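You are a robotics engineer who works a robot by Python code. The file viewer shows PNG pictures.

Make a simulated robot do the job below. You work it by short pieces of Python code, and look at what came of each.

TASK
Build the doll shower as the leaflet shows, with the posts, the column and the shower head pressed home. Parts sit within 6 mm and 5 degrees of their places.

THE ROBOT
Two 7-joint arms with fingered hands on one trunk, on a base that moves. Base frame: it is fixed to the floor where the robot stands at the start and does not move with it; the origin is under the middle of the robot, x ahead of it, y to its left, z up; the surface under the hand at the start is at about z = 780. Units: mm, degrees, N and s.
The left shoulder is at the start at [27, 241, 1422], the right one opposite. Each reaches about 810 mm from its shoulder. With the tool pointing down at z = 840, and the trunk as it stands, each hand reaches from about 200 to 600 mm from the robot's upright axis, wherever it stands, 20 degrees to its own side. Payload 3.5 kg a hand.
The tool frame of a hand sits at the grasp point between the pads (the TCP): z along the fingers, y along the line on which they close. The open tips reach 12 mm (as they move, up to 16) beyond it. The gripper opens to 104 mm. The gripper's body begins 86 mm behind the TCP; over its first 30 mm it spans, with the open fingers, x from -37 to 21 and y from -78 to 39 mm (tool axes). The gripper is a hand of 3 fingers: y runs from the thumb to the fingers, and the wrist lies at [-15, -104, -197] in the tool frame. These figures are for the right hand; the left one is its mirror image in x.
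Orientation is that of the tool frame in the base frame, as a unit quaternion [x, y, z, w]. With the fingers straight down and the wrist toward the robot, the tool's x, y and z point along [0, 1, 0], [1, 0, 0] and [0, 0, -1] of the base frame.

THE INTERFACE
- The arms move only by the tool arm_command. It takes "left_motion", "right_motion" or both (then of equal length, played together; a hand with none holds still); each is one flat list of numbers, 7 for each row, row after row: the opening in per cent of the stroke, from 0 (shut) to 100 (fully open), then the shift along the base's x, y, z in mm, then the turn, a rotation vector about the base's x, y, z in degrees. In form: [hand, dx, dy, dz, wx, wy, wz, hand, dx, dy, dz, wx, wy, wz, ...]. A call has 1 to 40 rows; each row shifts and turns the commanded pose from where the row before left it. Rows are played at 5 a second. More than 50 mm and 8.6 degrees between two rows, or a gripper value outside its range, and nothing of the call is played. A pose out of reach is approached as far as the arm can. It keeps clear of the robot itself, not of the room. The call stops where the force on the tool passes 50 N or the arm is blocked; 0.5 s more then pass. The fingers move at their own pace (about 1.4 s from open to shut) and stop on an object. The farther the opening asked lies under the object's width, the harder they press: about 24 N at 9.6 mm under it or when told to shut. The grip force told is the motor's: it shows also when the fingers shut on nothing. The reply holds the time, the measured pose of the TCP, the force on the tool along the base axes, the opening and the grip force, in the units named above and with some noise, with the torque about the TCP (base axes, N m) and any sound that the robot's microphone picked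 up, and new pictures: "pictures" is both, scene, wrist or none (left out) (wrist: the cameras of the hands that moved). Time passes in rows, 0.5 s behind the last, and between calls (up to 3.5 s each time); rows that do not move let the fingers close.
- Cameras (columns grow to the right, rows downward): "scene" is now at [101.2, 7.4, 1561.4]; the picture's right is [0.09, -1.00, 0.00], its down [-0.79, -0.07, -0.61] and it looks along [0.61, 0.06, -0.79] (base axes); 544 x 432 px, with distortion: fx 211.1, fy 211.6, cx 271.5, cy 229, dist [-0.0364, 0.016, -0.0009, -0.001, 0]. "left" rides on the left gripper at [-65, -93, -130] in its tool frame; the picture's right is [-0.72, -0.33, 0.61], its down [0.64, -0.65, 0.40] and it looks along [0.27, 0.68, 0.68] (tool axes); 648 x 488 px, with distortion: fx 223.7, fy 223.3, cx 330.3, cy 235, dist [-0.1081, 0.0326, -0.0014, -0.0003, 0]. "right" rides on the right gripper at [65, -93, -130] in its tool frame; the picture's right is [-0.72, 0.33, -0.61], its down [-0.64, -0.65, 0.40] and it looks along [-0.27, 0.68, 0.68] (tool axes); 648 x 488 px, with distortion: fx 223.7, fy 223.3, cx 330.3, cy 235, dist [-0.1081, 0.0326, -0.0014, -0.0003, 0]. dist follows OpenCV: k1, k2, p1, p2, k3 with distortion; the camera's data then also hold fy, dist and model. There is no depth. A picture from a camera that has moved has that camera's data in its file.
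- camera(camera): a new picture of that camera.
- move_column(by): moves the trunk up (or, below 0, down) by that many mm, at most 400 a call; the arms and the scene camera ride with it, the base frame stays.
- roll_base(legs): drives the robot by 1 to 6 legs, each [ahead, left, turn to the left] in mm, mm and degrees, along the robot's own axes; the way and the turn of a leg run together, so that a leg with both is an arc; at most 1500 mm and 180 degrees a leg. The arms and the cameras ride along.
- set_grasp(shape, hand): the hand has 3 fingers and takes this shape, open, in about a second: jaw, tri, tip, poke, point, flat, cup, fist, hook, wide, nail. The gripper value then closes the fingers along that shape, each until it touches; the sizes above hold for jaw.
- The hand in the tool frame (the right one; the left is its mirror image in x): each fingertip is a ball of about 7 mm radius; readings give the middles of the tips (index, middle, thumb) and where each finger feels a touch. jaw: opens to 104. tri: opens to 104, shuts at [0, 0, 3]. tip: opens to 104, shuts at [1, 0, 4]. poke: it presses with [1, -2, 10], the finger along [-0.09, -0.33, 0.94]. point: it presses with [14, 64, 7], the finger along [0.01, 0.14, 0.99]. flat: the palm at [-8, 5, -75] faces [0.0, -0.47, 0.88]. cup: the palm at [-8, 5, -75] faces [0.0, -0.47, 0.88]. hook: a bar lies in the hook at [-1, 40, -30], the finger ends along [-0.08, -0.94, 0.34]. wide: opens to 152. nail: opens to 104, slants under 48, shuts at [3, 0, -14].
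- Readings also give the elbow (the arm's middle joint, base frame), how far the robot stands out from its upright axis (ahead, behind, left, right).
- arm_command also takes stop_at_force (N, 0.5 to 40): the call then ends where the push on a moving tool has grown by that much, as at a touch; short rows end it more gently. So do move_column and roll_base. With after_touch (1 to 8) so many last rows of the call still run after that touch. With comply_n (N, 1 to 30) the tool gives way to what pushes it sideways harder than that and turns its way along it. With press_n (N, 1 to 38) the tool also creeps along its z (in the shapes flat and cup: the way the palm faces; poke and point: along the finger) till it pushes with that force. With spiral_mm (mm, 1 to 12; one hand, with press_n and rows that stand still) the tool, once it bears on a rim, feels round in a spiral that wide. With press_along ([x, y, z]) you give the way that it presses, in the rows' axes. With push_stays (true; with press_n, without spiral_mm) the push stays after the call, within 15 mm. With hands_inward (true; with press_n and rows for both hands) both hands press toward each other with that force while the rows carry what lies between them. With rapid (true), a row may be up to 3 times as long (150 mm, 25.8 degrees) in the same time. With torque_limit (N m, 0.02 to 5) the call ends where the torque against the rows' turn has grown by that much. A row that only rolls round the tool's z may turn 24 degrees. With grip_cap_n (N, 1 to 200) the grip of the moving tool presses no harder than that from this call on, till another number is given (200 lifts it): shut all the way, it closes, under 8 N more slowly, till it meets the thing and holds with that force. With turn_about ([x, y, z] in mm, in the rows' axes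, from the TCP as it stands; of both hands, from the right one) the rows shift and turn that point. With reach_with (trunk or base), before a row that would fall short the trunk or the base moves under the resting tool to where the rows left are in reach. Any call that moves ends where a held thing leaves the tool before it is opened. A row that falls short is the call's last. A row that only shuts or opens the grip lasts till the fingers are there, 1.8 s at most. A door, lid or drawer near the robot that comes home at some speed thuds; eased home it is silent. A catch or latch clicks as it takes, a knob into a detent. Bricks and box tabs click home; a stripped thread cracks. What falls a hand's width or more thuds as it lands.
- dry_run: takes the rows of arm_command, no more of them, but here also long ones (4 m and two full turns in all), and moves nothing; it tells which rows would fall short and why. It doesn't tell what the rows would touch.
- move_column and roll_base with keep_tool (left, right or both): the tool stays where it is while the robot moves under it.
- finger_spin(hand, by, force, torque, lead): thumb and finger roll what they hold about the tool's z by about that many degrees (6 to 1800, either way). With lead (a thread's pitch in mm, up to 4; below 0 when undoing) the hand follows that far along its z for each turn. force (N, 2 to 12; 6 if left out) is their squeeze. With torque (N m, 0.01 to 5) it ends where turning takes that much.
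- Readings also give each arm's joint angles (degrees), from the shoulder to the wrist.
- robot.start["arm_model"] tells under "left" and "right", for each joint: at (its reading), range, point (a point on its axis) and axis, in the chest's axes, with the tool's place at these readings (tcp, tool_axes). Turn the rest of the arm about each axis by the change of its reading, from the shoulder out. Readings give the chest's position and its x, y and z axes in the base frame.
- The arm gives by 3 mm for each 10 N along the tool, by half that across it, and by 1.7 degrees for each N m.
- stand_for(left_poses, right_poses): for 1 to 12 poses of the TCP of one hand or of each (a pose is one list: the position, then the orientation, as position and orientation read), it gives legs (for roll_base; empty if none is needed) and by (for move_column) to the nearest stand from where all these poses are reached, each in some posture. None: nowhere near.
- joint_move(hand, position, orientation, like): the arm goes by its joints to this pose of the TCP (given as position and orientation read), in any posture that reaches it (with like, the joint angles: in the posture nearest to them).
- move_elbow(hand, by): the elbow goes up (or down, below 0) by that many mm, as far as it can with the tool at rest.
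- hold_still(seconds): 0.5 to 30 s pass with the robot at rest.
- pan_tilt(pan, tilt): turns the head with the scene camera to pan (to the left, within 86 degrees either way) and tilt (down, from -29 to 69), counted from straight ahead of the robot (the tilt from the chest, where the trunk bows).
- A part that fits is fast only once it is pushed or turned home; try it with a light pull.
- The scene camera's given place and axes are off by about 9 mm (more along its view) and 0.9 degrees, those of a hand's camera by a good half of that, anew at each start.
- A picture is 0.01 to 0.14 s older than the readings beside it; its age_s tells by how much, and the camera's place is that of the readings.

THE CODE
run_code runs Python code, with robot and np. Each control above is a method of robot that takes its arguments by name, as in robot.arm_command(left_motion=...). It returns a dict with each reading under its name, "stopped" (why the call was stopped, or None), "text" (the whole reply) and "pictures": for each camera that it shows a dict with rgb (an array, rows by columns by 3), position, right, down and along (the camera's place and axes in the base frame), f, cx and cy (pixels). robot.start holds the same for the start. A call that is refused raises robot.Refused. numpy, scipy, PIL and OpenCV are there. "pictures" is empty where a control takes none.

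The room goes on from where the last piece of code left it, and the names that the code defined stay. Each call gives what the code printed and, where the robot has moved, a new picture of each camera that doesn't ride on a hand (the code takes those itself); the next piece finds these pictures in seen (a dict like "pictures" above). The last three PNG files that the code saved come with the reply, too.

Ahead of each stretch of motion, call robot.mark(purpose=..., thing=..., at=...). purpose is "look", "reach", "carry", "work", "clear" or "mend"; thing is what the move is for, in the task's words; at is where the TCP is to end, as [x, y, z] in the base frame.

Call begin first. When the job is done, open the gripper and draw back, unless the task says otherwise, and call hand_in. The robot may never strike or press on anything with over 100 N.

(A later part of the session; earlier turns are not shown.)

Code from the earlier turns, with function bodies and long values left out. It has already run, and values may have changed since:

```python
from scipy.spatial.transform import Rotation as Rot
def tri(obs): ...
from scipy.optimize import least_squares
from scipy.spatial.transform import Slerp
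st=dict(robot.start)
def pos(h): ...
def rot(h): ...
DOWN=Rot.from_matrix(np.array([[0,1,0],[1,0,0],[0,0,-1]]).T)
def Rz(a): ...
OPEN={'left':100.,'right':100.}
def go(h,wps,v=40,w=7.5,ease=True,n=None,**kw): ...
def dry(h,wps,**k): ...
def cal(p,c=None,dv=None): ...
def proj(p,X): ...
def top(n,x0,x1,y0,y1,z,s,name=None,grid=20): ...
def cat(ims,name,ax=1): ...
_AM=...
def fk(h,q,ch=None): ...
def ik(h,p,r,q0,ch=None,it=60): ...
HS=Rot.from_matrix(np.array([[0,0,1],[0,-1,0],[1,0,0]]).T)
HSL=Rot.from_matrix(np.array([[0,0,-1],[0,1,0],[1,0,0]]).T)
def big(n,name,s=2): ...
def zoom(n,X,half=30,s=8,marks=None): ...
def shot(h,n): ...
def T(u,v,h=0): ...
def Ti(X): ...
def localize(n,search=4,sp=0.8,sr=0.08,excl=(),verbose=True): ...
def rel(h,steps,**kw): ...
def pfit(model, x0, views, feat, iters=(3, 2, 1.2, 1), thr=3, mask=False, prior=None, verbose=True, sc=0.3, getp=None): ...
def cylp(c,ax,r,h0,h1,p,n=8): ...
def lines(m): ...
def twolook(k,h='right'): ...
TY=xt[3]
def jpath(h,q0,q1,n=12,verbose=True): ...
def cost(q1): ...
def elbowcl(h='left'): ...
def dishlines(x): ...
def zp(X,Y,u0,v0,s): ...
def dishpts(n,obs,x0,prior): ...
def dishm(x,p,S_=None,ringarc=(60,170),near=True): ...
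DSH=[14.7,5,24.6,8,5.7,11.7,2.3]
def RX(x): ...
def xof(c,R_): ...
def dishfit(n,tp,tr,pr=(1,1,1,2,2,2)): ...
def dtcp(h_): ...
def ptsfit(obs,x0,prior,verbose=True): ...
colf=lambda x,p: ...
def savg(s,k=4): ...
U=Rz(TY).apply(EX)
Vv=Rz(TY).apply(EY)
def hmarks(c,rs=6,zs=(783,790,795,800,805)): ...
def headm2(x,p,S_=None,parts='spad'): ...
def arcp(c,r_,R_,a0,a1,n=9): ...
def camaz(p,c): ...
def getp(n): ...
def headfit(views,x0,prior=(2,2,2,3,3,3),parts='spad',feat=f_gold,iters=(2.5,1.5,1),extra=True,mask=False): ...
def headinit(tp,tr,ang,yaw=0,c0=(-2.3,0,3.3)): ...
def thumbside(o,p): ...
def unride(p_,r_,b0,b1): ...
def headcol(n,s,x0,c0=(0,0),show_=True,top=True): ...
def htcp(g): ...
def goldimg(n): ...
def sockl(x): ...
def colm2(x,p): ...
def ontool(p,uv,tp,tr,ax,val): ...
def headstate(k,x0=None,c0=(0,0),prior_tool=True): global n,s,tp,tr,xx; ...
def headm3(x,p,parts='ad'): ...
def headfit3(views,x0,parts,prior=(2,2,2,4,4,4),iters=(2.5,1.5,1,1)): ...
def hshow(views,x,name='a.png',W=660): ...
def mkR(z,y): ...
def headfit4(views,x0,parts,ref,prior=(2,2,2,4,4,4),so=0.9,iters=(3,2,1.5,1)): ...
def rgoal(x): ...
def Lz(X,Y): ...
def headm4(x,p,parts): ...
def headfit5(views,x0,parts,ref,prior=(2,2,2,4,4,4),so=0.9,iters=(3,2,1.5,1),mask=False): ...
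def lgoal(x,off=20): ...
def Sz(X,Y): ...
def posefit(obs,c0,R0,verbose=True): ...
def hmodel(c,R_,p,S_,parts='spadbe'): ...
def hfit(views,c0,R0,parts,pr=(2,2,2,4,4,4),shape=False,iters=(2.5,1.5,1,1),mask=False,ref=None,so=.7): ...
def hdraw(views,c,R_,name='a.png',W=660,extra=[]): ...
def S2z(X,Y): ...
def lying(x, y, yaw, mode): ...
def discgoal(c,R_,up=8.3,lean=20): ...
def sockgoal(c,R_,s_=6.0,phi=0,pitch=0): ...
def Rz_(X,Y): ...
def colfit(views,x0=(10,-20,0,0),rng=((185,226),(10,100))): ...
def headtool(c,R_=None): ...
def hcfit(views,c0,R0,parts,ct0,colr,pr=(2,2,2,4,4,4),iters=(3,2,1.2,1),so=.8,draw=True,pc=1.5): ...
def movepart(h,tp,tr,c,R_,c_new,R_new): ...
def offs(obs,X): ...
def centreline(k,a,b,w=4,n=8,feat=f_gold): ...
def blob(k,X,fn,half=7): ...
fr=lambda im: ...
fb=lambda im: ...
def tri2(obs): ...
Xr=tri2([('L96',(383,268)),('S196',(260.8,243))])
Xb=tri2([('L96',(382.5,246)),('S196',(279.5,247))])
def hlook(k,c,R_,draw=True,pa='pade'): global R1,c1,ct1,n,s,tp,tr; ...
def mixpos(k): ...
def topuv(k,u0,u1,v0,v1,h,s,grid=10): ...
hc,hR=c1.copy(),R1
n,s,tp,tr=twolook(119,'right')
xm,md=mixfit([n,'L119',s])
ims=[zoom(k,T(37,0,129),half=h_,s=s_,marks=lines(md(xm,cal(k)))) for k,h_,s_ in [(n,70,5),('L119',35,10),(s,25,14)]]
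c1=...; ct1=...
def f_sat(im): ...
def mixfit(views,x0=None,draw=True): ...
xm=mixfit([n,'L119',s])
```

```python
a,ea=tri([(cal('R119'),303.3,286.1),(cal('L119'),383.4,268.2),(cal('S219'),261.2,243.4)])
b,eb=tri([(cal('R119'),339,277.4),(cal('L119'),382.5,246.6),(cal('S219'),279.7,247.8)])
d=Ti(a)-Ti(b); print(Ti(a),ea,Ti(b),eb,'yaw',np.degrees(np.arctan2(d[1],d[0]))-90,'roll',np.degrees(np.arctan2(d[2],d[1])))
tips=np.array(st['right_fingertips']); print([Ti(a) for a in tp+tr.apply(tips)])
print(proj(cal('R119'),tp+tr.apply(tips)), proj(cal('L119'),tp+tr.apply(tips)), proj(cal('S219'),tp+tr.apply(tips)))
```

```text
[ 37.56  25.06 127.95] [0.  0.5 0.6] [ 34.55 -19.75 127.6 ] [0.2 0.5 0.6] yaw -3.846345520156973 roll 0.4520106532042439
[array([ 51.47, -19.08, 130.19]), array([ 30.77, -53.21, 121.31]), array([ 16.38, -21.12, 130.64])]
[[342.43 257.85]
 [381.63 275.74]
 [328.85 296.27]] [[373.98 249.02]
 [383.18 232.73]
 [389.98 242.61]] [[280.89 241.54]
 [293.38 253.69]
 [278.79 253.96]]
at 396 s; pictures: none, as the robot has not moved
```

```python
robot.mark(purpose='work',thing='mixer',at=list(map(float,tp+U*7)))
def mixyaw(l,s_):
    a=tri2([(l,blob(l,Xr,fr,5)),(s_,blob(s_,Xr,fr,4))]); b_=tri2([(l,blob(l,Xb,fb,4)),(s_,blob(s_,Xb,fb,3))])
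    return Ti(a),Ti(b_)
def capsR(k,X,fn,half): return blob(k,X,fn,half)
print(mixyaw('L119','S219'), blob('R119',T(37.5,25,128),fr,10), blob('R119',T(34.5,-19.7,127.6),fb,14))
d1=U*5.3-[0,0,2.6]
r=rel('right',[tuple(d1/2)]*2+[tuple(U*0.9-Vv*0.6)])
n,s,tp,tr=twolook(120,'right'); shot('left','L120'); localize('L120',verbose=False)
print(mixyaw('L120',s),mixpos(120)); print([Ti(a) for a in tp+tr.apply(np.array(st['right_fingertips']))])
cat([zoom(k,T(37,0,127),half=h_,s=s_,marks=[T(37.56,25.06,127.95),T(34.55,-19.75,127.6)]) for k,h_,s_ in [(n,45,7),('L120',32,10),(s,22,14)]],'b.png')
```

```text
(array([ 36.89,  24.81, 128.11]), array([ 32.27, -20.05, 131.01])) [300.6  286.66] [339.65 277.59]
t 396.8 stopped None
right [595.3 420.7 926.2] rv [85.2   5.25  4.54] F [-0.2, 0.7, 0.2] M [0.01, 0.0, 0.02] w 19.6 gf 0.1 J [34.8, 39.9, -72.7, 111.1, 120.2, 22.1, 7.9]
loc R120 174 med 0.08 [ 0.31  0.32 -0.72 -0.01  0.02  0.1 ] sd [0.13 0.21 0.06]
loc S220 386 med 0.09 [ 0.05  0.35  0.05  0.04 -0.02  0.01] sd [0.2  0.21 0.11]
(array([ 37.1 ,  24.36, 127.89]), array([ 33.38, -20.36, 131.39])) (array([ 35.24,   2.  , 129.64]), np.float64(85.2))
[array([ 57.53, -19.56, 127.75]), array([ 36.83, -53.69, 118.85]), array([ 22.44, -21.6 , 128.19])]
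at 397 s; pictures: scene, b.png
```

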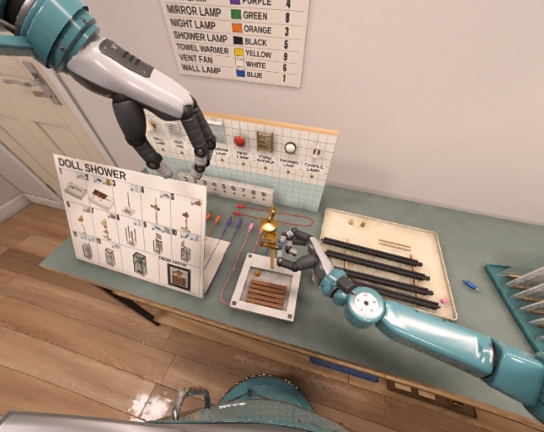

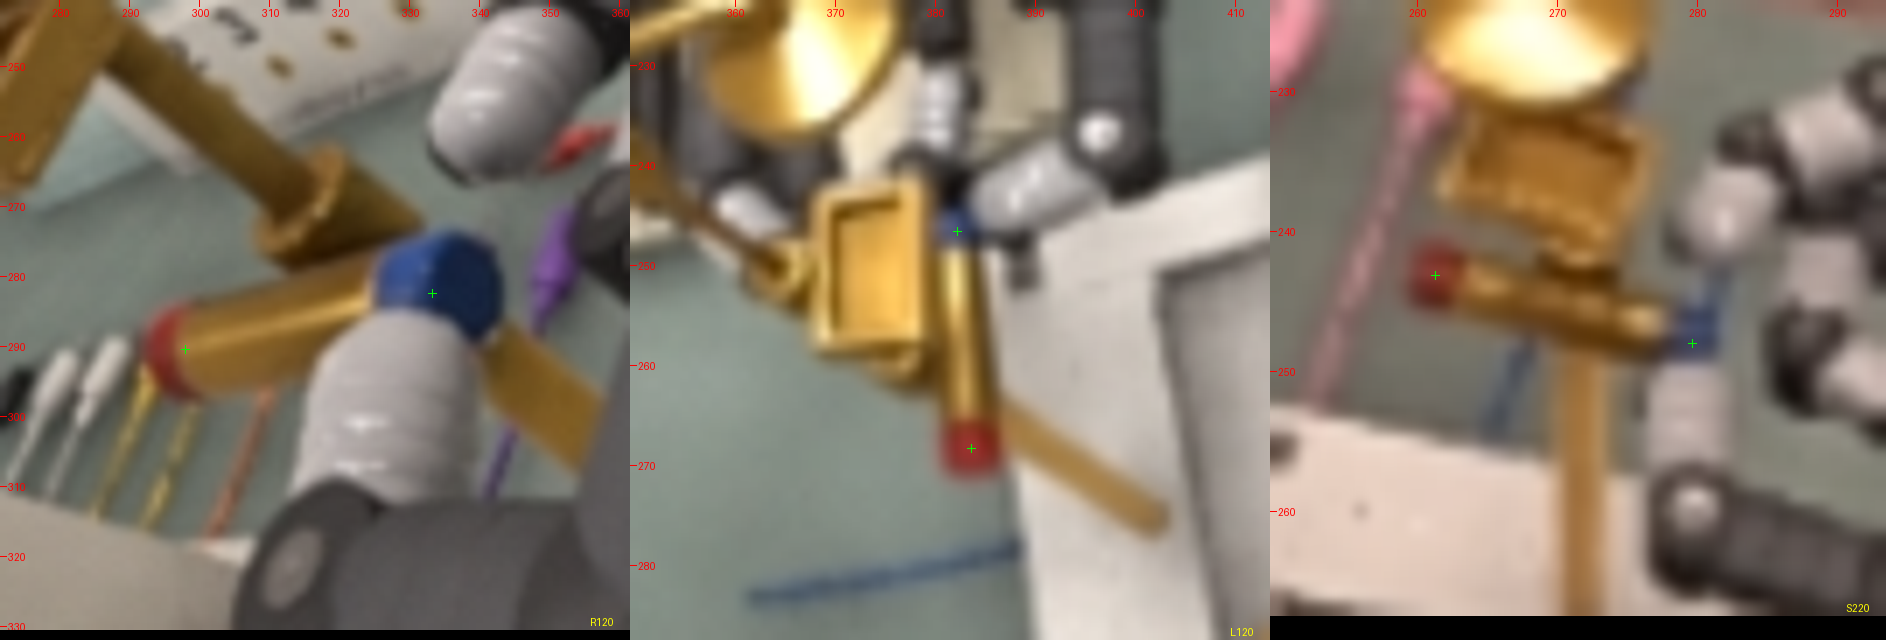

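```python
r=rel('right',[tuple(U*0.7-Vv*0.5)]*2)
n,s,tp,tr=twolook(121,'right'); shot('left','L121'); localize('L121',verbose=False)
print(mixyaw('L121',s),mixpos(121)); print([Ti(a) for a in tp+tr.apply(np.array(st['right_fingertips']))])
cat([zoom(k,T(37,0,127),half=h_,s=s_,marks=[T(37.56,25.06,127.95),T(34.55,-19.75,127.6)]) for k,h_,s_ in [(n,45,7),('L121',32,10),(s,22,14)]],'b.png')
```

```text
t 397.3 stopped None
right [597.2 419.6 926.2] rv [85.25  5.43  4.63] F [-1.1, 0.2, -0.5] M [0.0, 0.03, -0.01] w 19.6 gf 0.0 J [34.9, 39.9, -72.5, 110.9, 120.2, 21.9, 8.1]
loc R121 167 med 0.08 [ 0.76  0.13 -1.23 -0.07  0.01 -0.  ] sd [0.16 0.23 0.08]
loc S221 387 med 0.09 [ 0.06  0.41  0.05  0.03 -0.02  0.01] sd [0.2  0.21 0.1 ]
(array([ 35.76,  23.8 , 127.7 ]), array([ 34.  , -20.55, 132.68])) (array([ 34.88,   1.63, 130.19]), np.float64(87.7))
[array([ 58.82, -20.09, 127.81]), array([ 38.12, -54.22, 118.91]), array([ 23.73, -22.13, 128.25])]
at 397 s; pictures: scene, b.png
```

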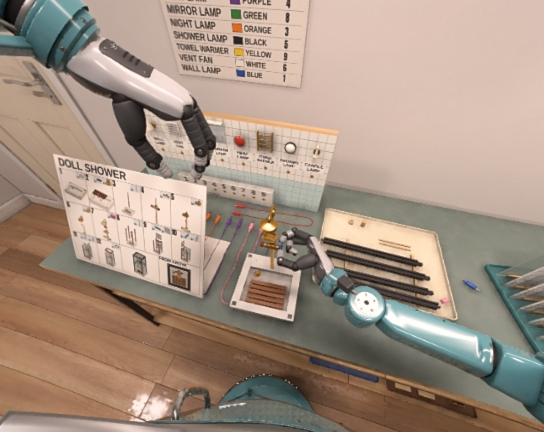

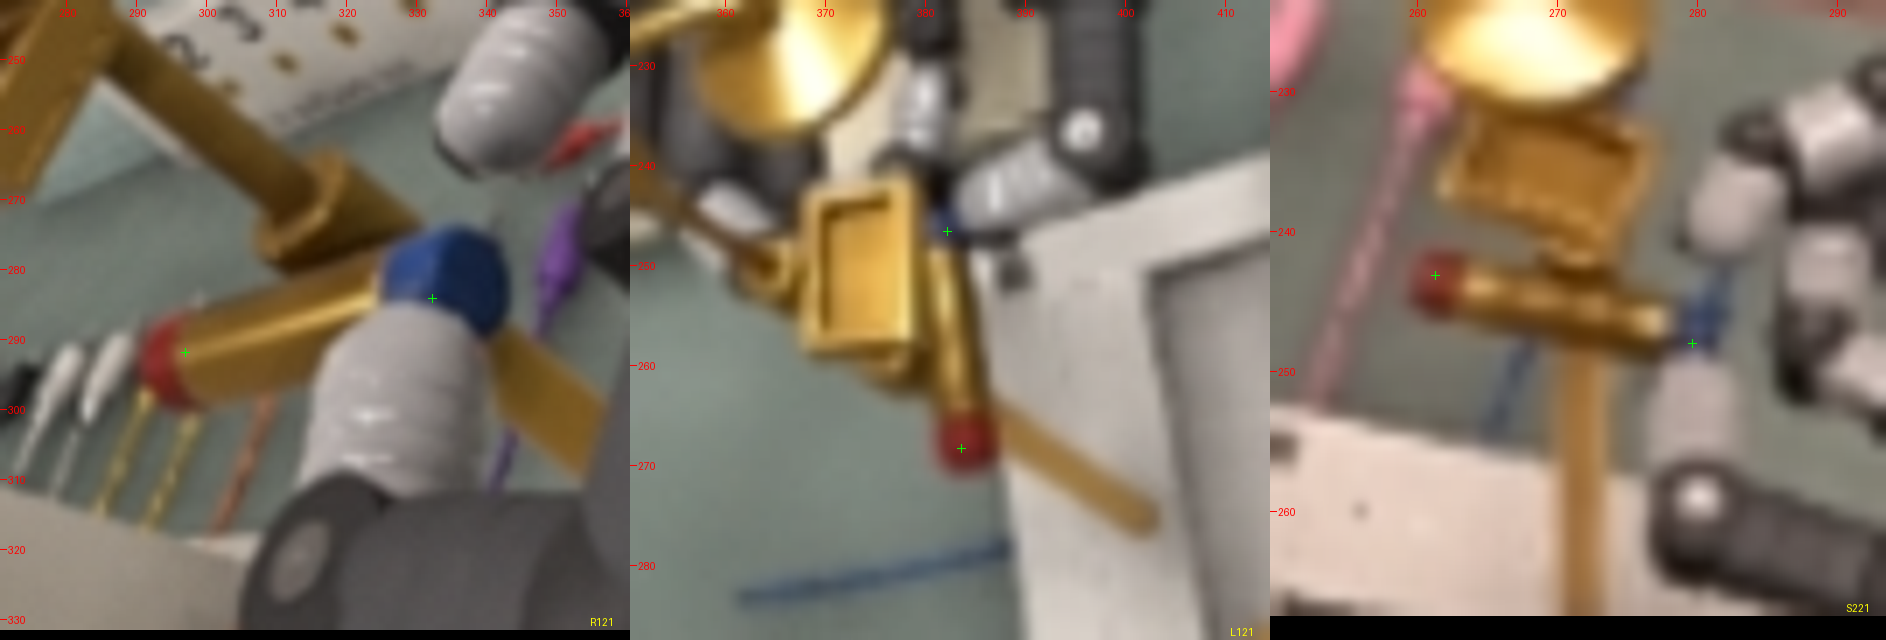

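```python
a,ea=tri([(cal('R121'),296.3,292.8),(cal('L121'),384,267.5),(cal('S221'),261.5,243.9)])
b,eb=tri([(cal('R121'),334.1,281.7),(cal('L121'),381.6,246.3),(cal('S221'),279.8,246.9)])
d=Ti(a)-Ti(b); print(Ti(a),ea,Ti(b),eb,'yaw',np.degrees(np.arctan2(d[1],d[0]))-90,'roll',np.degrees(np.arctan2(d[2],d[1])))
def dbox(x):
    R_=Rot.from_rotvec(np.radians([x[4],x[5],0]))*Rz(x[3]); c=np.array(x[:3]); f=lambda a,b,h:c+R_.apply([a,b,h]); L_,W0,W1,H=DSH[:4]
    return f,[np.array([f(-W0,L_,h),f(-W1,L_,h),f(-W1,-L_,h),f(-W0,-L_,h),f(-W0,L_,h)]) for h in (0,H)]
xd=np.r_[T(49,2.6,166.5),TY-9,0,0]
cat([zoom(k,T(37,0,171),half=h_,s=s_,marks=dbox(xd)[1]) for k,h_,s_ in [('R121',32,10),('L121',18,18),('S221',16,20)]],'b.png')
cat([zoom(k,T(37,0,171),half=h_,s=s_) for k,h_,s_ in [('R121',32,10),('L121',18,18),('S221',16,20)]],'a.png')
```

```text
[ 35.95  24.09 128.52] [0.1 0.5 0.5] [ 36.37 -20.27 127.99] [0.6 0.9 1.2] yaw 0.5399158892955995 roll 0.6792965336579367
at 397 s; pictures: b.png, a.png
```

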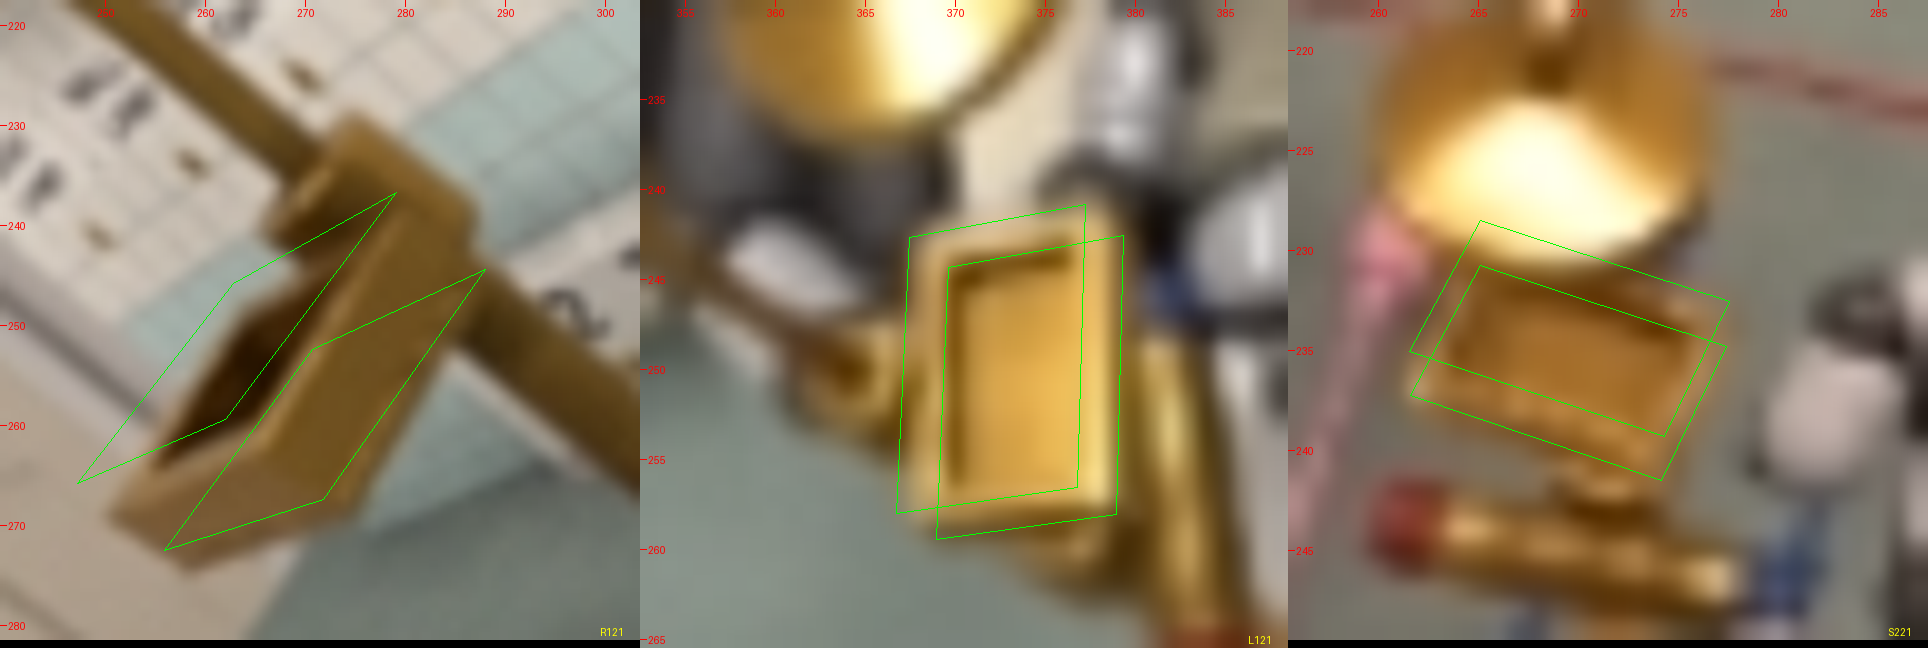

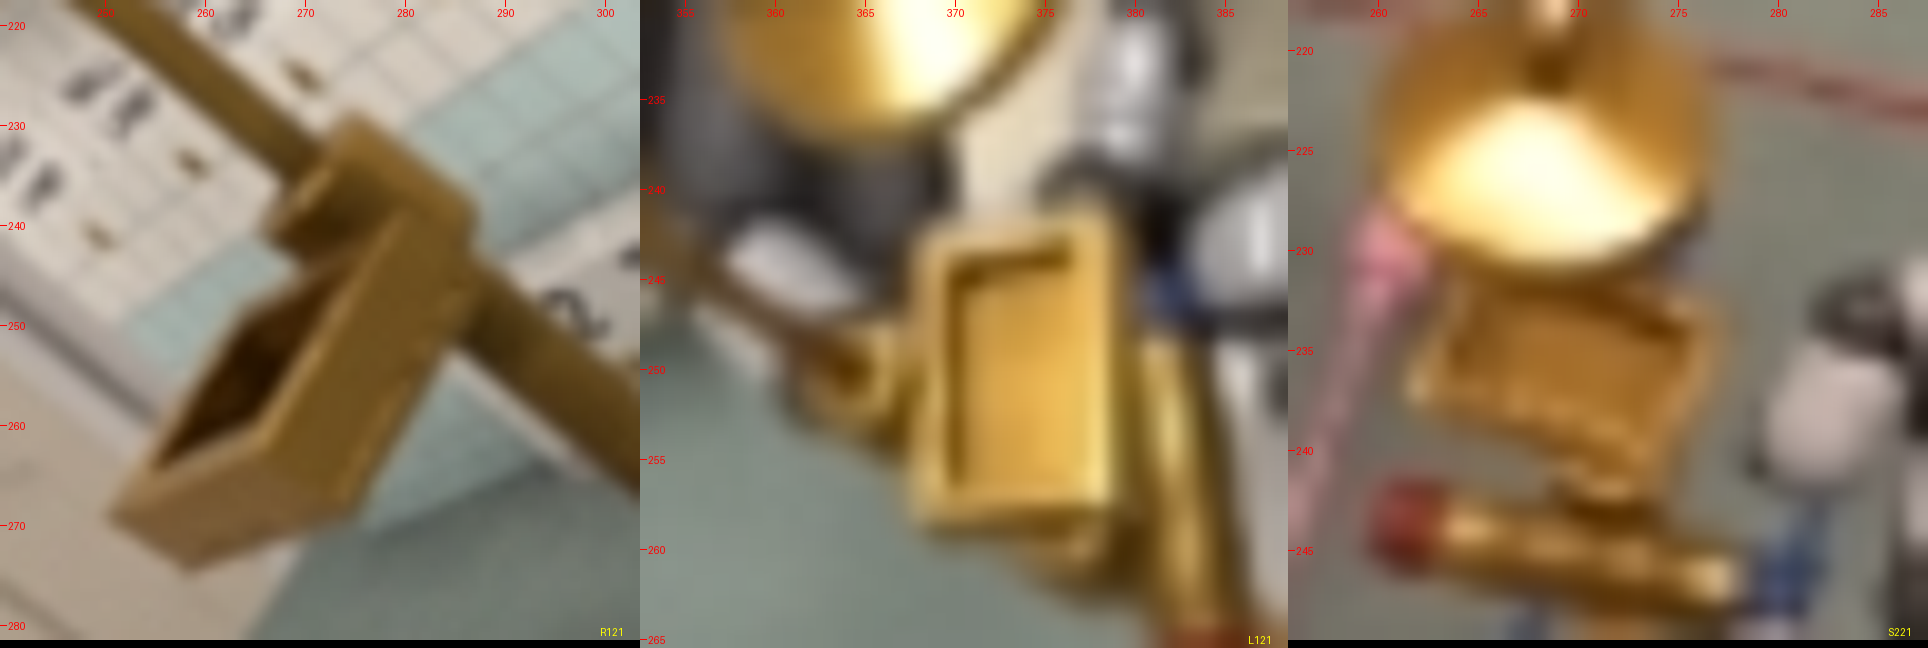

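```python
L_,W0,W1,H=DSH[:4]
obsd=[('R121',(-W1,L_,H),(250,269)),('R121',(-W1,-L_,H),(265.3,262.8)),('R121',(-W1,L_,0),(258.2,275)),('R121',(-W1,-L_,0),(275,269)),('R121',(-W0,-L_,H),(279.3,238)),('R121',(-W0,L_,H),(263.5,249)),
('L121',(-W0,-L_,H),(367.8,242.3)),('L121',(-W1,-L_,H),(378.8,240.8)),('L121',(-W1,L_,H),(378.6,257.6)),('L121',(-W0,L_,H),(367.4,258.8)),('S221',(-W1,L_,H),(261.7,236.3)),('S221',(-W0,-L_,H),(277.5,232.7))]
def dres(x): f=dbox(x)[0]; return np.concatenate([proj(cal(k),f(*m))[0]-uv for k,m,uv in obsd])
sol=least_squares(dres,xd); xd=sol.x; print(Ti(xd[:3]),xd[3]-TY,xd[4:],np.round(sol.fun,1))
print('box centre',Ti(dbox(xd)[0](-14.8,0,8)))
cat([zoom(k,T(37,0,171),half=h_,s=s_,marks=dbox(xd)[1]) for k,h_,s_ in [('R121',32,10),('L121',18,18),('S221',16,20)]],'b.png')
```

```text
[ 48.86   2.87 165.76] -7.688629092063755 [-1.16 -4.42] [-0.3  0.5 -0.5 -0.4  0.6  0.4  0.2  0.4  0.3  0.2 -0.2 -0.8  0.1  0.7 -0.7  0.4 -0.4 -0.7  0.3 -0.4 -0.2 -0.  -0.1  0.2]
box centre [ 33.64   5.06 172.59]
at 397 s; pictures: b.png
```

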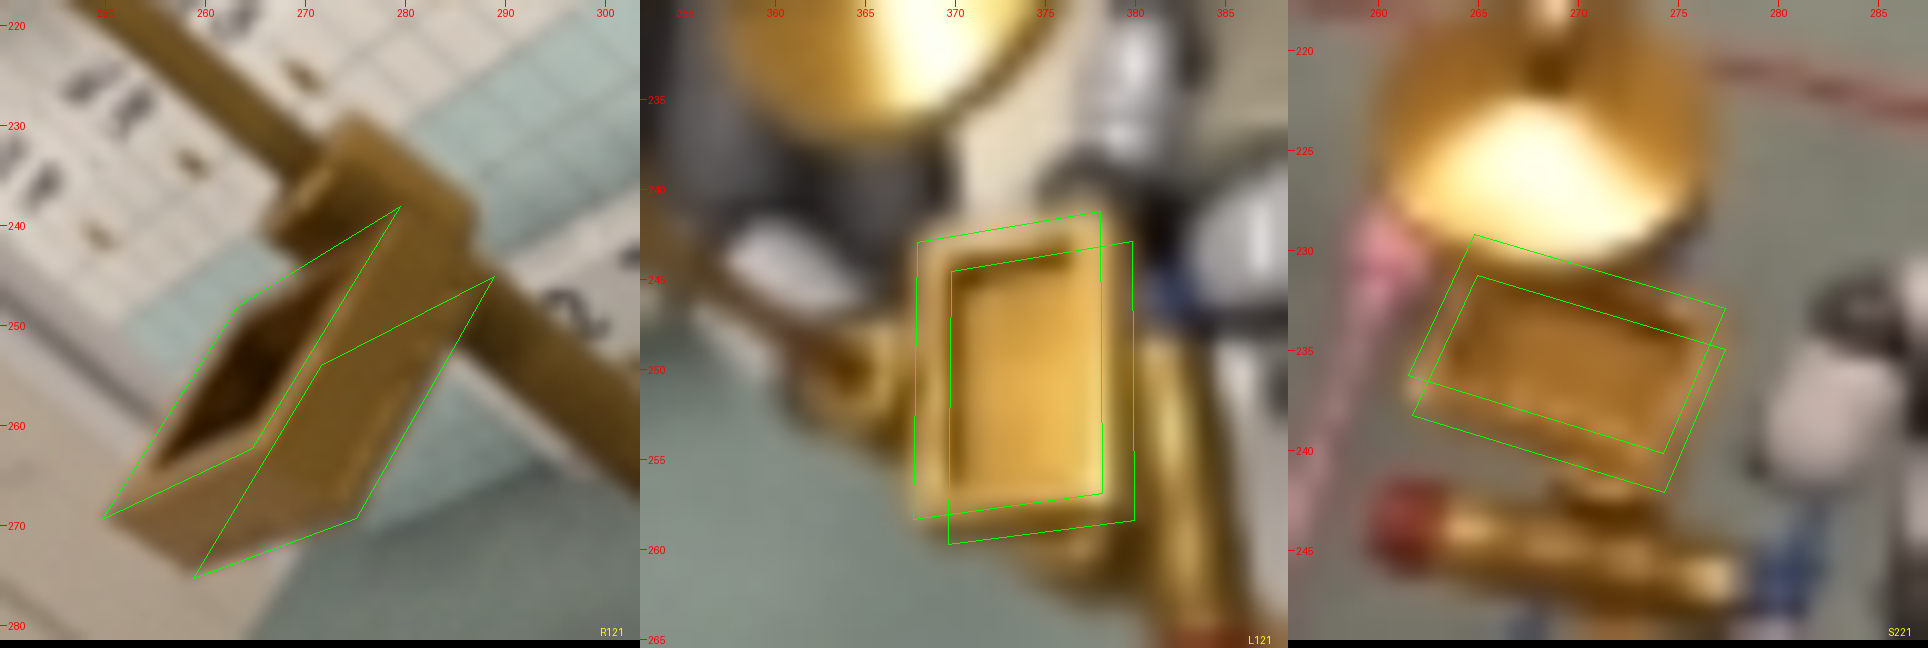

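```python
tips=np.array(st['right_fingertips']); print(tips)
mk=[tp+tr.apply(t) for t in tips]
cat([zoom(k,tp+tr.apply([0,0,-45]),half=h_,s=s_,marks=mk) for k,h_,s_ in [('R121',80,4),('L121',40,8),('S221',32,10)]],'a.png')
```

```text
[[  3.2  16.9 -13.2]
 [ -8.7  -3.8 -46.4]
 [  3.  -18.2 -15.1]]
at 397 s; pictures: a.png
```

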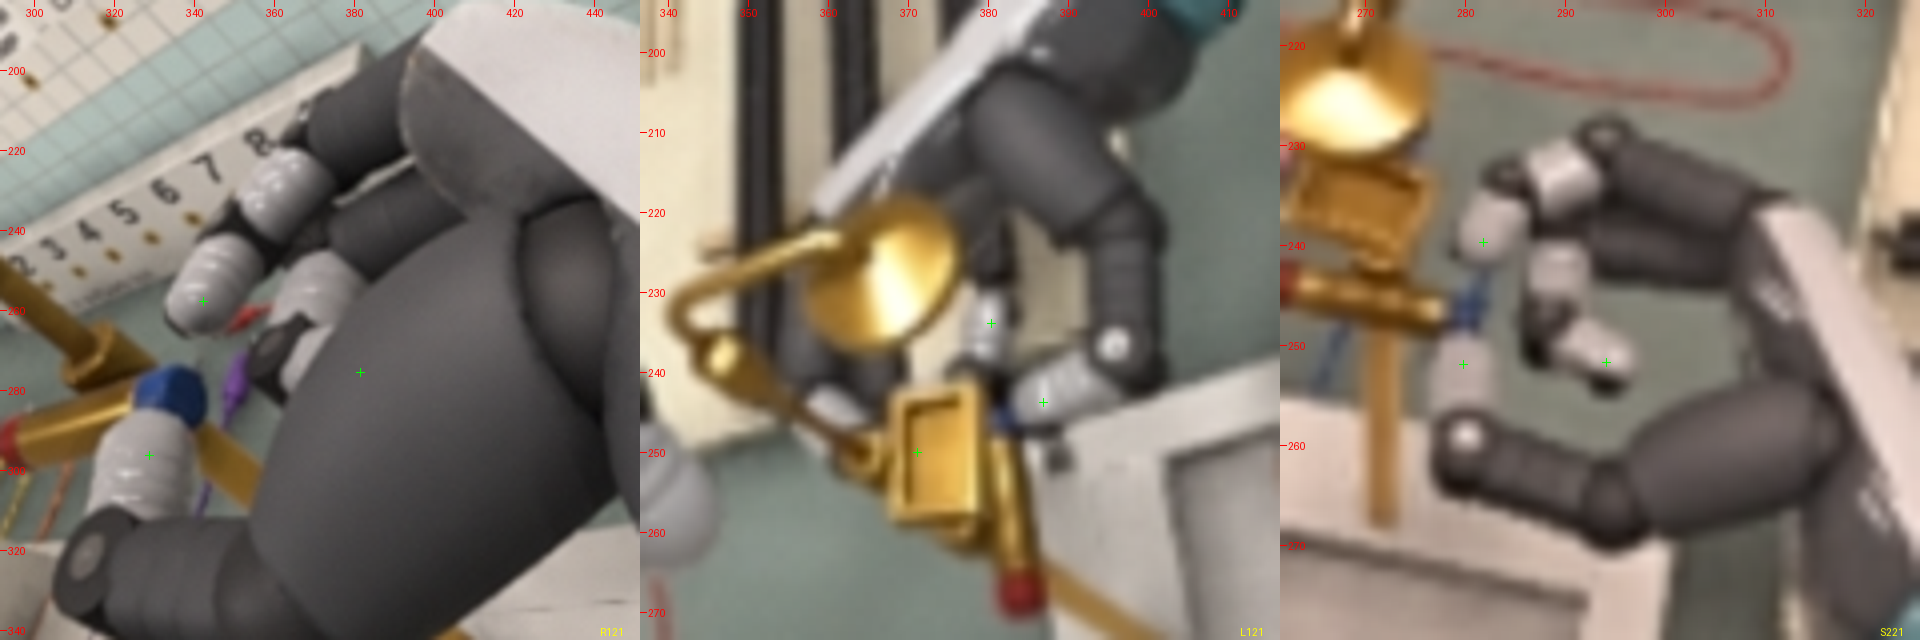

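```python
def intool(X): return tr.inv().apply(np.array(X)-tp)
for nm,ob in {'thumbIP':[('S221',280,259.5),('L121',396,237)],'thumbMCP':[('S221',295,266),('L121',398,220)],'idxDIP':[('S221',285,233),('R121',349,237)],'idxPIP':[('S221',294,229.5),('R121',371,216)],'midDIP':[('S221',288,249.5),('L121',379.5,241),('R121',362,272)],'midPIP':[('S221',290,238.5),('R121',369,241)]}.items():
    X,e=tri([(cal(k),u,v) for k,u,v in ob]); print(nm,intool(X),e)
print(HS.as_matrix(),HSL.as_matrix())
def Rlean(az,th): a=np.radians(az); t=np.radians(th); return mkR([np.sin(t)*np.cos(a),np.sin(t)*np.sin(a),-np.cos(t)],[-np.sin(a),np.cos(a),0])
Rw=Rz(36)*DOWN; Pm=np.array([570,130,781.])
seq=[(tp-Vv*45-U*3,None),([640,60,900],Rw),([670,-46,800],Rw),([640,0,860],Rw),(Pm+[0,0,0],Rw),(Pm+[0,0,40],Rlean(-9,24)),(Pm,Rlean(36,48)),(T(-30,-110,150),Rlean(TY+8,62)),(T(0,2,190),Rlean(TY,68)),(T(45,2,177),Rlean(TY,68))]
x=dry('right',seq)
q=np.array(st['right_joint angles'])
for p_,r_ in seq[1:]:
    q,e,pts=ik('right',np.array(p_,float),r_,q); print(np.round(q),round(e,1),'elbow',np.round(pts[3]),'wrist',np.round(pts[5]))
```

```text
thumbIP [  7.29 -40.4  -20.09] [0.2 0.2]
thumbMCP [  5.12 -50.19 -54.49] [0.6 0.6]
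idxDIP [  6.91  35.27 -17.31] [0.4 0.4]
idxPIP [  5.97  50.19 -36.62] [1. 1.]
midDIP [ -5.82   0.05 -31.2 ] [1.8 0.7 2.2]
midPIP [ -2.79  29.53 -31.46] [0.9 0.9]
[[ 0.  0.  1.]
 [ 0. -1.  0.]
 [ 1.  0.  0.]] [[ 0.  0.  1.]
 [ 0.  1.  0.]
 [-1.  0.  0.]]
right hand would fall short: row 2, 3, 4, 5, 6, 8, 9 (row 2: joint 3, 5 at its end (1 is at the shoulder); short by 140.0 mm and 40.0 degrees; another posture of the arm reaches the last pose; with reach_with the robot looks for a place from which the rows are in reach)
right fingertips at the last pose, as now bent (base frame): [[584.0, 445.0, 982.0], [559.0, 421.0, 1006.0], [586.0, 410.0, 983.0]]
[ 169.  146. -146.  143.  163.  103. -171.] 573.8 elbow [ 286. -106.  969.] wrist [ 495.  -26. 1138.]
[  52.   91.  -81.  118.  163.   22. -156.] 386.2 elbow [ 384. -205. 1193.] wrist [ 565.  -57. 1039.]
[-29. 120. -20. 118. 126.  12. -28.] 0.0 elbow [ 460. -148. 1306.] wrist [ 564.  -74. 1057.]
[-65. 140.   6. 129. 156.  50. -43.] 58.1 elbow [ 564.  -44. 1250.] wrist [511.  60. 996.]
[-61. 131.   2. 134. 139.  40. -88.] 0.0 elbow [ 537.  -89. 1252.] wrist [ 488.   37. 1007.]
[-65. 128.   2. 112.  73.  43. -77.] 123.1 elbow [ 532. -100. 1235.] wrist [560. -25. 967.]
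[ -65.  146.   30.  143.  151.   85. -134.] 223.0 elbow [ 577.   -7. 1260.] wrist [ 471.  165. 1067.]
[ -65.  146.   59.  143.  163.  114. -147.] 474.5 elbow [ 577.    2. 1272.] wrist [ 473.  234. 1155.]
[ -65.  146.   55.  142.  163.   97. -141.] 347.4 elbow [ 577.    1. 1270.] wrist [ 477.  229. 1142.]
at 397 s; pictures: scene
```

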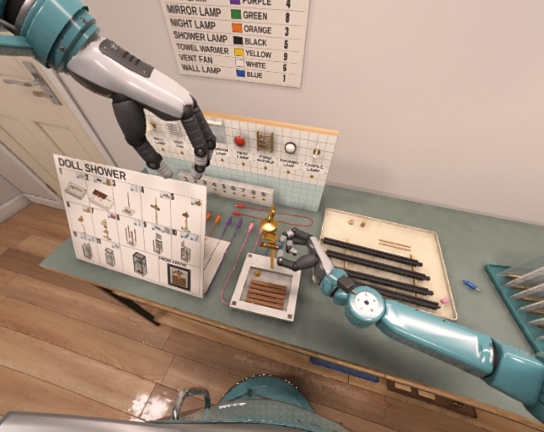

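```python
print(_AM['right']['rg'].T, st['right_joint angles'], st['chest position'], st['robot x, y, heading'])
rng=np.random.default_rng(0)
def sols(h,p,r,ch=None,n=25):
    rg=_AM[h]['rg']; out=[]
    for i in range(n):
        q0=rg[:,0]+(rg[:,1]-rg[:,0])*rng.uniform(.15,.85,7); q,e,pts=ik(h,np.array(p,float),r,q0,ch)
        if e<1: out.append((np.min(np.minimum(q-rg[:,0],rg[:,1]-q)),q,pts[3]))
    out.sort(key=lambda a:-a[0]); k=[]
    for o in out:
        if all(np.abs(o[1]-b[1]).max()>45 for b in k): k.append(o)
    for o in k[:4]: print('   ',round(o[0]),np.round(o[1]),'elb',np.round(o[2]))
    return k
for nm,(p_,r_) in {'soap':([670,-46,777],Rw),'mid':(Pm,Rw),'midlean':(Pm,Rlean(36,48)),'place':(T(45,2,177),Rlean(TY,68))}.items(): print(nm); sols('right',p_,r_)
```

```text
[[ -66.  -23. -147.    2. -164. -115. -172.]
 [ 170.  147.  147.  144.  164.  115.  172.]] [34.9, 39.9, -72.5, 110.9, 120.2, 21.9, 8.1] [215.6, 312.2, 1208.0] [169.9, 299.5, 14.1]
soap
    48 [ 29.  84. -63.  96.  95. -14. -23.] elb [ 397. -197. 1158.]
    48 [-12.  53.   9.  96.  72. -49. -30.] elb [ 323. -160. 1028.]
    37 [   1.   26.   30.   96. -127.   76.  134.] elb [323. -59. 940.]
    20 [ 18.   7.  50.  96.  31. -95. -66.] elb [376.  46. 917.]
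mid
    16 [-17.  27.   1. 128.  30. -64.  -7.] elb [247. -72. 949.]
    16 [ -2.  65. -33. 128.  20. -46.  39.] elb [ 359. -174. 1060.]
    16 [ 37.  74. -79. 128.   9. -41.  63.] elb [ 418. -177. 1114.]
    11 [ -13.    1.   16.  128. -153.   78.  147.] elb [222.  52. 913.]
midlean
    34 [-18.  30.  11. 110. -91.  69.  39.] elb [249. -90. 961.]
    34 [ -3.  73. -37. 110. -43.  26.  15.] elb [ 365. -190. 1097.]
    34 [  51.   78. -100.  110.    1.   20.  -22.] elb [ 419. -184. 1138.]
    31 [ -18.   30.   12.  110.   88.  -69. -141.] elb [249. -88. 960.]
place
    14 [ 10.   1. -46. 130. -15. -61. -62.] elb [325. 107. 905.]
    14 [ 51.  22. -81. 130. -15. -74. -11.] elb [ 513.   48. 1000.]
at 397 s; pictures: none, as the robot has not moved
```

```python
def dryq(h,wps):
    m=[];p=pos(h);r=rot(h)
    for wp in wps:
        q=p if wp[0] is None else np.array(wp[0],float); rr=r if wp[1] is None else wp[1]
        m+=[OPEN[h]]+list(map(float,q-p))+list(map(float,np.degrees((rr*r.inv()).as_rotvec()))); p=q;r=rr
    return robot.dry_run(**{h+'_motion':m})['text'].split('\n')[0][:230]
def track(h,wps,q0=None,p0=None,r0=None,n=8,ch=None):
    q=np.array(st[h+'_joint angles'] if q0 is None else q0,float); p=pos(h) if p0 is None else np.array(p0,float); r=rot(h) if r0 is None else r0
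    for wp in wps:
        p1=p if wp[0] is None else np.array(wp[0],float); r1=r if wp[1] is None else wp[1]; sl=Slerp([0,1],Rot.concatenate([r,r1])); em=0
        for t in np.linspace(0,1,n+1)[1:]:
            q,e,pts=ik(h,p+(p1-p)*t,sl(t),q,ch,it=20); em=max(em,e)
        print('   ',np.round(p1),np.round(q),'e',round(em),'elb',np.round(pts[3])); p,r=p1,r1
    return q
b0=(tp-Vv*45-U*3,None); sl=Slerp([0,1],Rot.concatenate([rot('right'),Rw]))
above=([668,-44,830],Rw)
cands={'A':[b0,([620,250,930],sl(.3)),([660,60,890],sl(.8)),above],
'B':[b0,([600,300,950],sl(.7)),([660,100,900],Rw),above],
'C':[b0,([620,200,930],Rz(25)*sl(0.15)),([670,60,900],Rz(15)*sl(.7)),above],
'D':[b0,([660,150,930],sl(0.0)),([680,0,900],sl(.5)),above]}
for k,w in cands.items(): print(k,dryq('right',w)); track('right',w)
```

```text
A every row is in reach
    [597. 376. 926.] [ 32.  48. -71. 114. 108.  20.  22.] e 0 elb [ 443.  -91. 1008.]
    [620. 250. 930.] [ 57.  74. -88. 122. 115.   6.  14.] e 0 elb [ 443. -171. 1136.]
    [660.  60. 890.] [ 50.  90. -71. 114.  95. -22.   3.] e 0 elb [ 391. -203. 1192.]
    [668. -44. 830.] [ 38.  91. -68. 104.  93. -18. -16.] e 0 elb [ 385. -205. 1194.]
B right hand would fall short: row 2, 3, 4 (row 2: joint 3, 5 at its end (1 is at the shoulder); short by 17.0 mm and 14.0 degrees; another posture of the arm reaches the last pose; with reach_with the robot looks for a place from w
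    [597. 376. 926.] [ 32.  48. -71. 114. 108.  20.  22.] e 0 elb [ 443.  -91. 1008.]
    [600. 300. 950.] [ 135.   35. -146.  139.  163.   35.  -22.] e 185 elb [ 543.  -17. 1343.]
    [660. 100. 900.] [ 169.  146. -146.  143.  163.  114. -171.] e 849 elb [ 286. -106.  969.]
    [668. -44. 830.] [  88.  104. -106.  136.  163.   37. -148.] e 606 elb [ 318. -218. 1205.]
C every row is in reach
    [597. 376. 926.] [ 32.  48. -71. 114. 108.  20.  22.] e 0 elb [ 443.  -91. 1008.]
    [620. 200. 930.] [  69.   70. -101.   95.    6.   44.  128.] e 0 elb [ 468. -155. 1139.]
    [670.  60. 900.] [ 72.  84. -90.  99. -45.  38. 140.] e 0 elb [ 416. -192. 1181.]
    [668. -44. 830.] [ 49.  91. -78. 104. -87.  18. 164.] e 0 elb [ 385. -205. 1193.]
D every row is in reach
    [597. 376. 926.] [ 32.  48. -71. 114. 108.  20.  22.] e 0 elb [ 443.  -91. 1008.]
    [660. 150. 930.] [ 37.  76. -76.  99.  42.  39. 106.] e 0 elb [ 416. -181. 1124.]
    [680.   0. 900.] [ 45.  88. -73.  88. -10.  39. 125.] e 0 elb [ 394. -201. 1183.]
    [668. -44. 830.] [ 33.  91. -63. 104. -87.  17. 164.] e 0 elb [ 386. -205. 1195.]
at 397 s; pictures: scene
```

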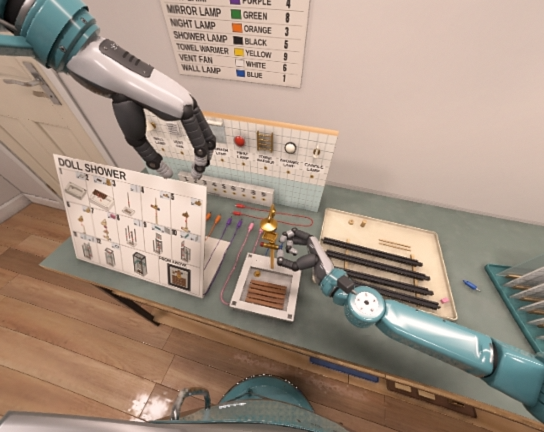

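```python
qb,e,_=ik('right',b0[0],rot('right'),st['right_joint angles'])
def ikn(h,p,r,q0,ch=None,it=60):
    q=np.array(q0,float);rg=_AM[h]['rg'];Rt=r.as_matrix()
    for k in range(it):
        P_,R_,pts,axs=fk(h,q,ch); e=np.r_[p-P_,200*Rot.from_matrix(Rt@R_.T).as_rotvec()]
        J=np.r_[np.cross(axs,P_-pts).T,200*axs.T]; dq=J.T@np.linalg.solve(J@J.T+np.eye(6)*100,e); dq*=min(1,0.3/max(abs(dq).max(),1e-9))
        q=np.clip(q+np.degrees(dq),rg[:,0]+1,rg[:,1]-1)
    P_,R_,pts,axs=fk(h,q,ch); return q,np.linalg.norm(p-P_)+200*Rot.from_matrix(Rt@R_.T).magnitude(),pts
qa,e,pts=ikn('right',np.array([668,-44,850.]),Rw,[5,62,-25,104,85,-35,-15]); print(qa,e,pts[3])
print(jpath('right',qb,qa,n=8))
```

```text
[ -9.05  99.37 -24.63 106.39 103.42 -11.71 -19.94] 3.504175720429544e-13 [ 400.14 -198.38 1233.96]
0.0 [597. 376. 926.] dev 0 elb [ 437.  -90. 1003.] {'leaflet': 198, 'column': 49, 'board': 236, 'rack': 191, 'posts': 90}
0.12 [616. 322. 892.] dev 26 elb [ 420. -120. 1021.] {'leaflet': 254, 'column': 100, 'board': 223, 'rack': 198, 'posts': 72}
0.25 [629. 265. 863.] dev 44 elb [ 406. -146. 1043.] {'leaflet': 315, 'column': 155, 'board': 220, 'rack': 188, 'posts': 51}
0.38 [638. 206. 841.] dev 55 elb [ 395. -168. 1070.] {'leaflet': 379, 'column': 215, 'board': 237, 'rack': 167, 'posts': 33}
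0.5 [644. 147. 827.] dev 57 elb [ 387. -185. 1100.] {'leaflet': 441, 'column': 272, 'board': 267, 'rack': 140, 'posts': 20}
0.62 [649.  91. 822.] dev 52 elb [ 383. -196. 1133.] {'leaflet': 496, 'column': 324, 'board': 303, 'rack': 112, 'posts': 14}
0.75 [654.  38. 825.] dev 40 elb [ 384. -203. 1167.] {'leaflet': 543, 'column': 372, 'board': 340, 'rack': 98, 'posts': 16}
0.88 [660.  -7. 834.] dev 22 elb [ 390. -203. 1201.] {'leaflet': 558, 'column': 413, 'board': 374, 'rack': 83, 'posts': 24}
1.0 [668. -44. 850.] dev 0 elb [ 400. -198. 1234.] {'leaflet': 558, 'column': 438, 'board': 396, 'rack': 82, 'posts': 40}
(np.float64(56.92238806172457), np.float64(821.8787663585103), np.float64(14.446328493906002))
at 397 s; pictures: none, as the robot has not moved
```

```python
robot.mark(purpose='reach',thing='soap',at=[668,-44,820])
w=[(tp-Vv*8-U*3.5,None,20,8),(b0[0],None,20,20),([620,250,930],sl(.3),20),([660,60,890],sl(.8),18),([668,-44,820],Rw,16)]
r=go('right',w,v=42,w=7.5)
n,s,tp,tr=twolook(122,'right'); big(n,'a.png',2); print(st['right_elbow'])
```

```text
t 401.2 stopped None
right [669.5 -45.1 820.2] rv [ 0.25 -0.25 36.25] F [-0.1, -0.6, -0.4] M [0.01, 0.02, 0.01] w 18.0 gf 0.1 J [83.4, 90.0, -114.0, 102.5, 94.6, -16.6, -18.7]
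loc R122 6 med 0.26 [ 0.16 -0.02  0.84 -0.07  0.02  0.03] sd [0.35 0.32 0.58]
loc S222 398 med 0.1 [-0.14  0.24  0.01  0.03 -0.01  0.  ] sd [0.2  0.21 0.11]
[386.2, -202.6, 1186.3]
at 401 s; pictures: scene, a.png
```

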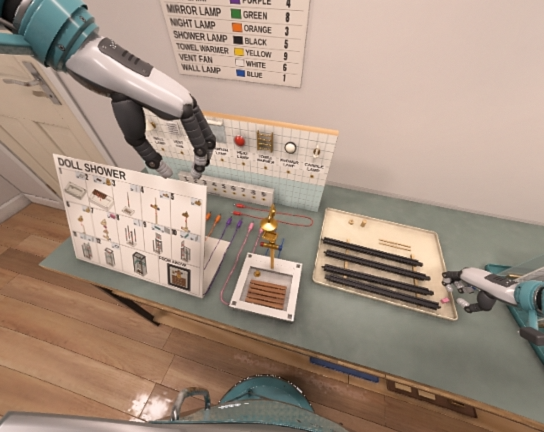

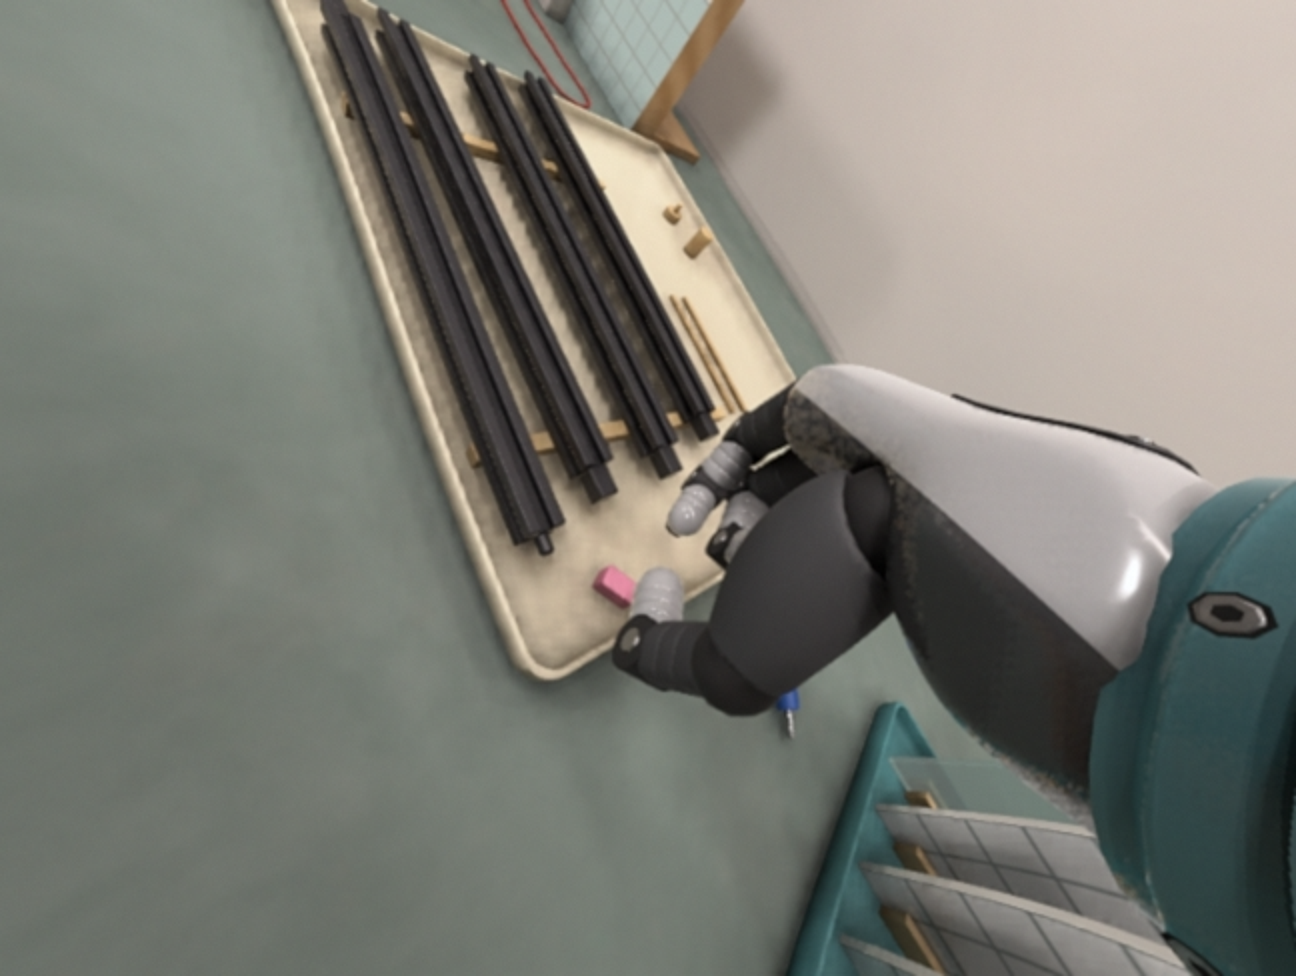

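```python
cat([top(n,620,720,-90,10,791,6,grid=10),top(n,620,720,-90,10,783,6,grid=10),top(n,620,720,-90,10,795,6,grid=10)],'a.png')
cat([zoom(n,[670.5,-46,787],half=30,s=12),zoom(s,[670.5,-46,787],half=20,s=18)],'b.png')
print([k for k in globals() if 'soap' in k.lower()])
```

```text
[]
at 401 s; pictures: a.png, b.png
```

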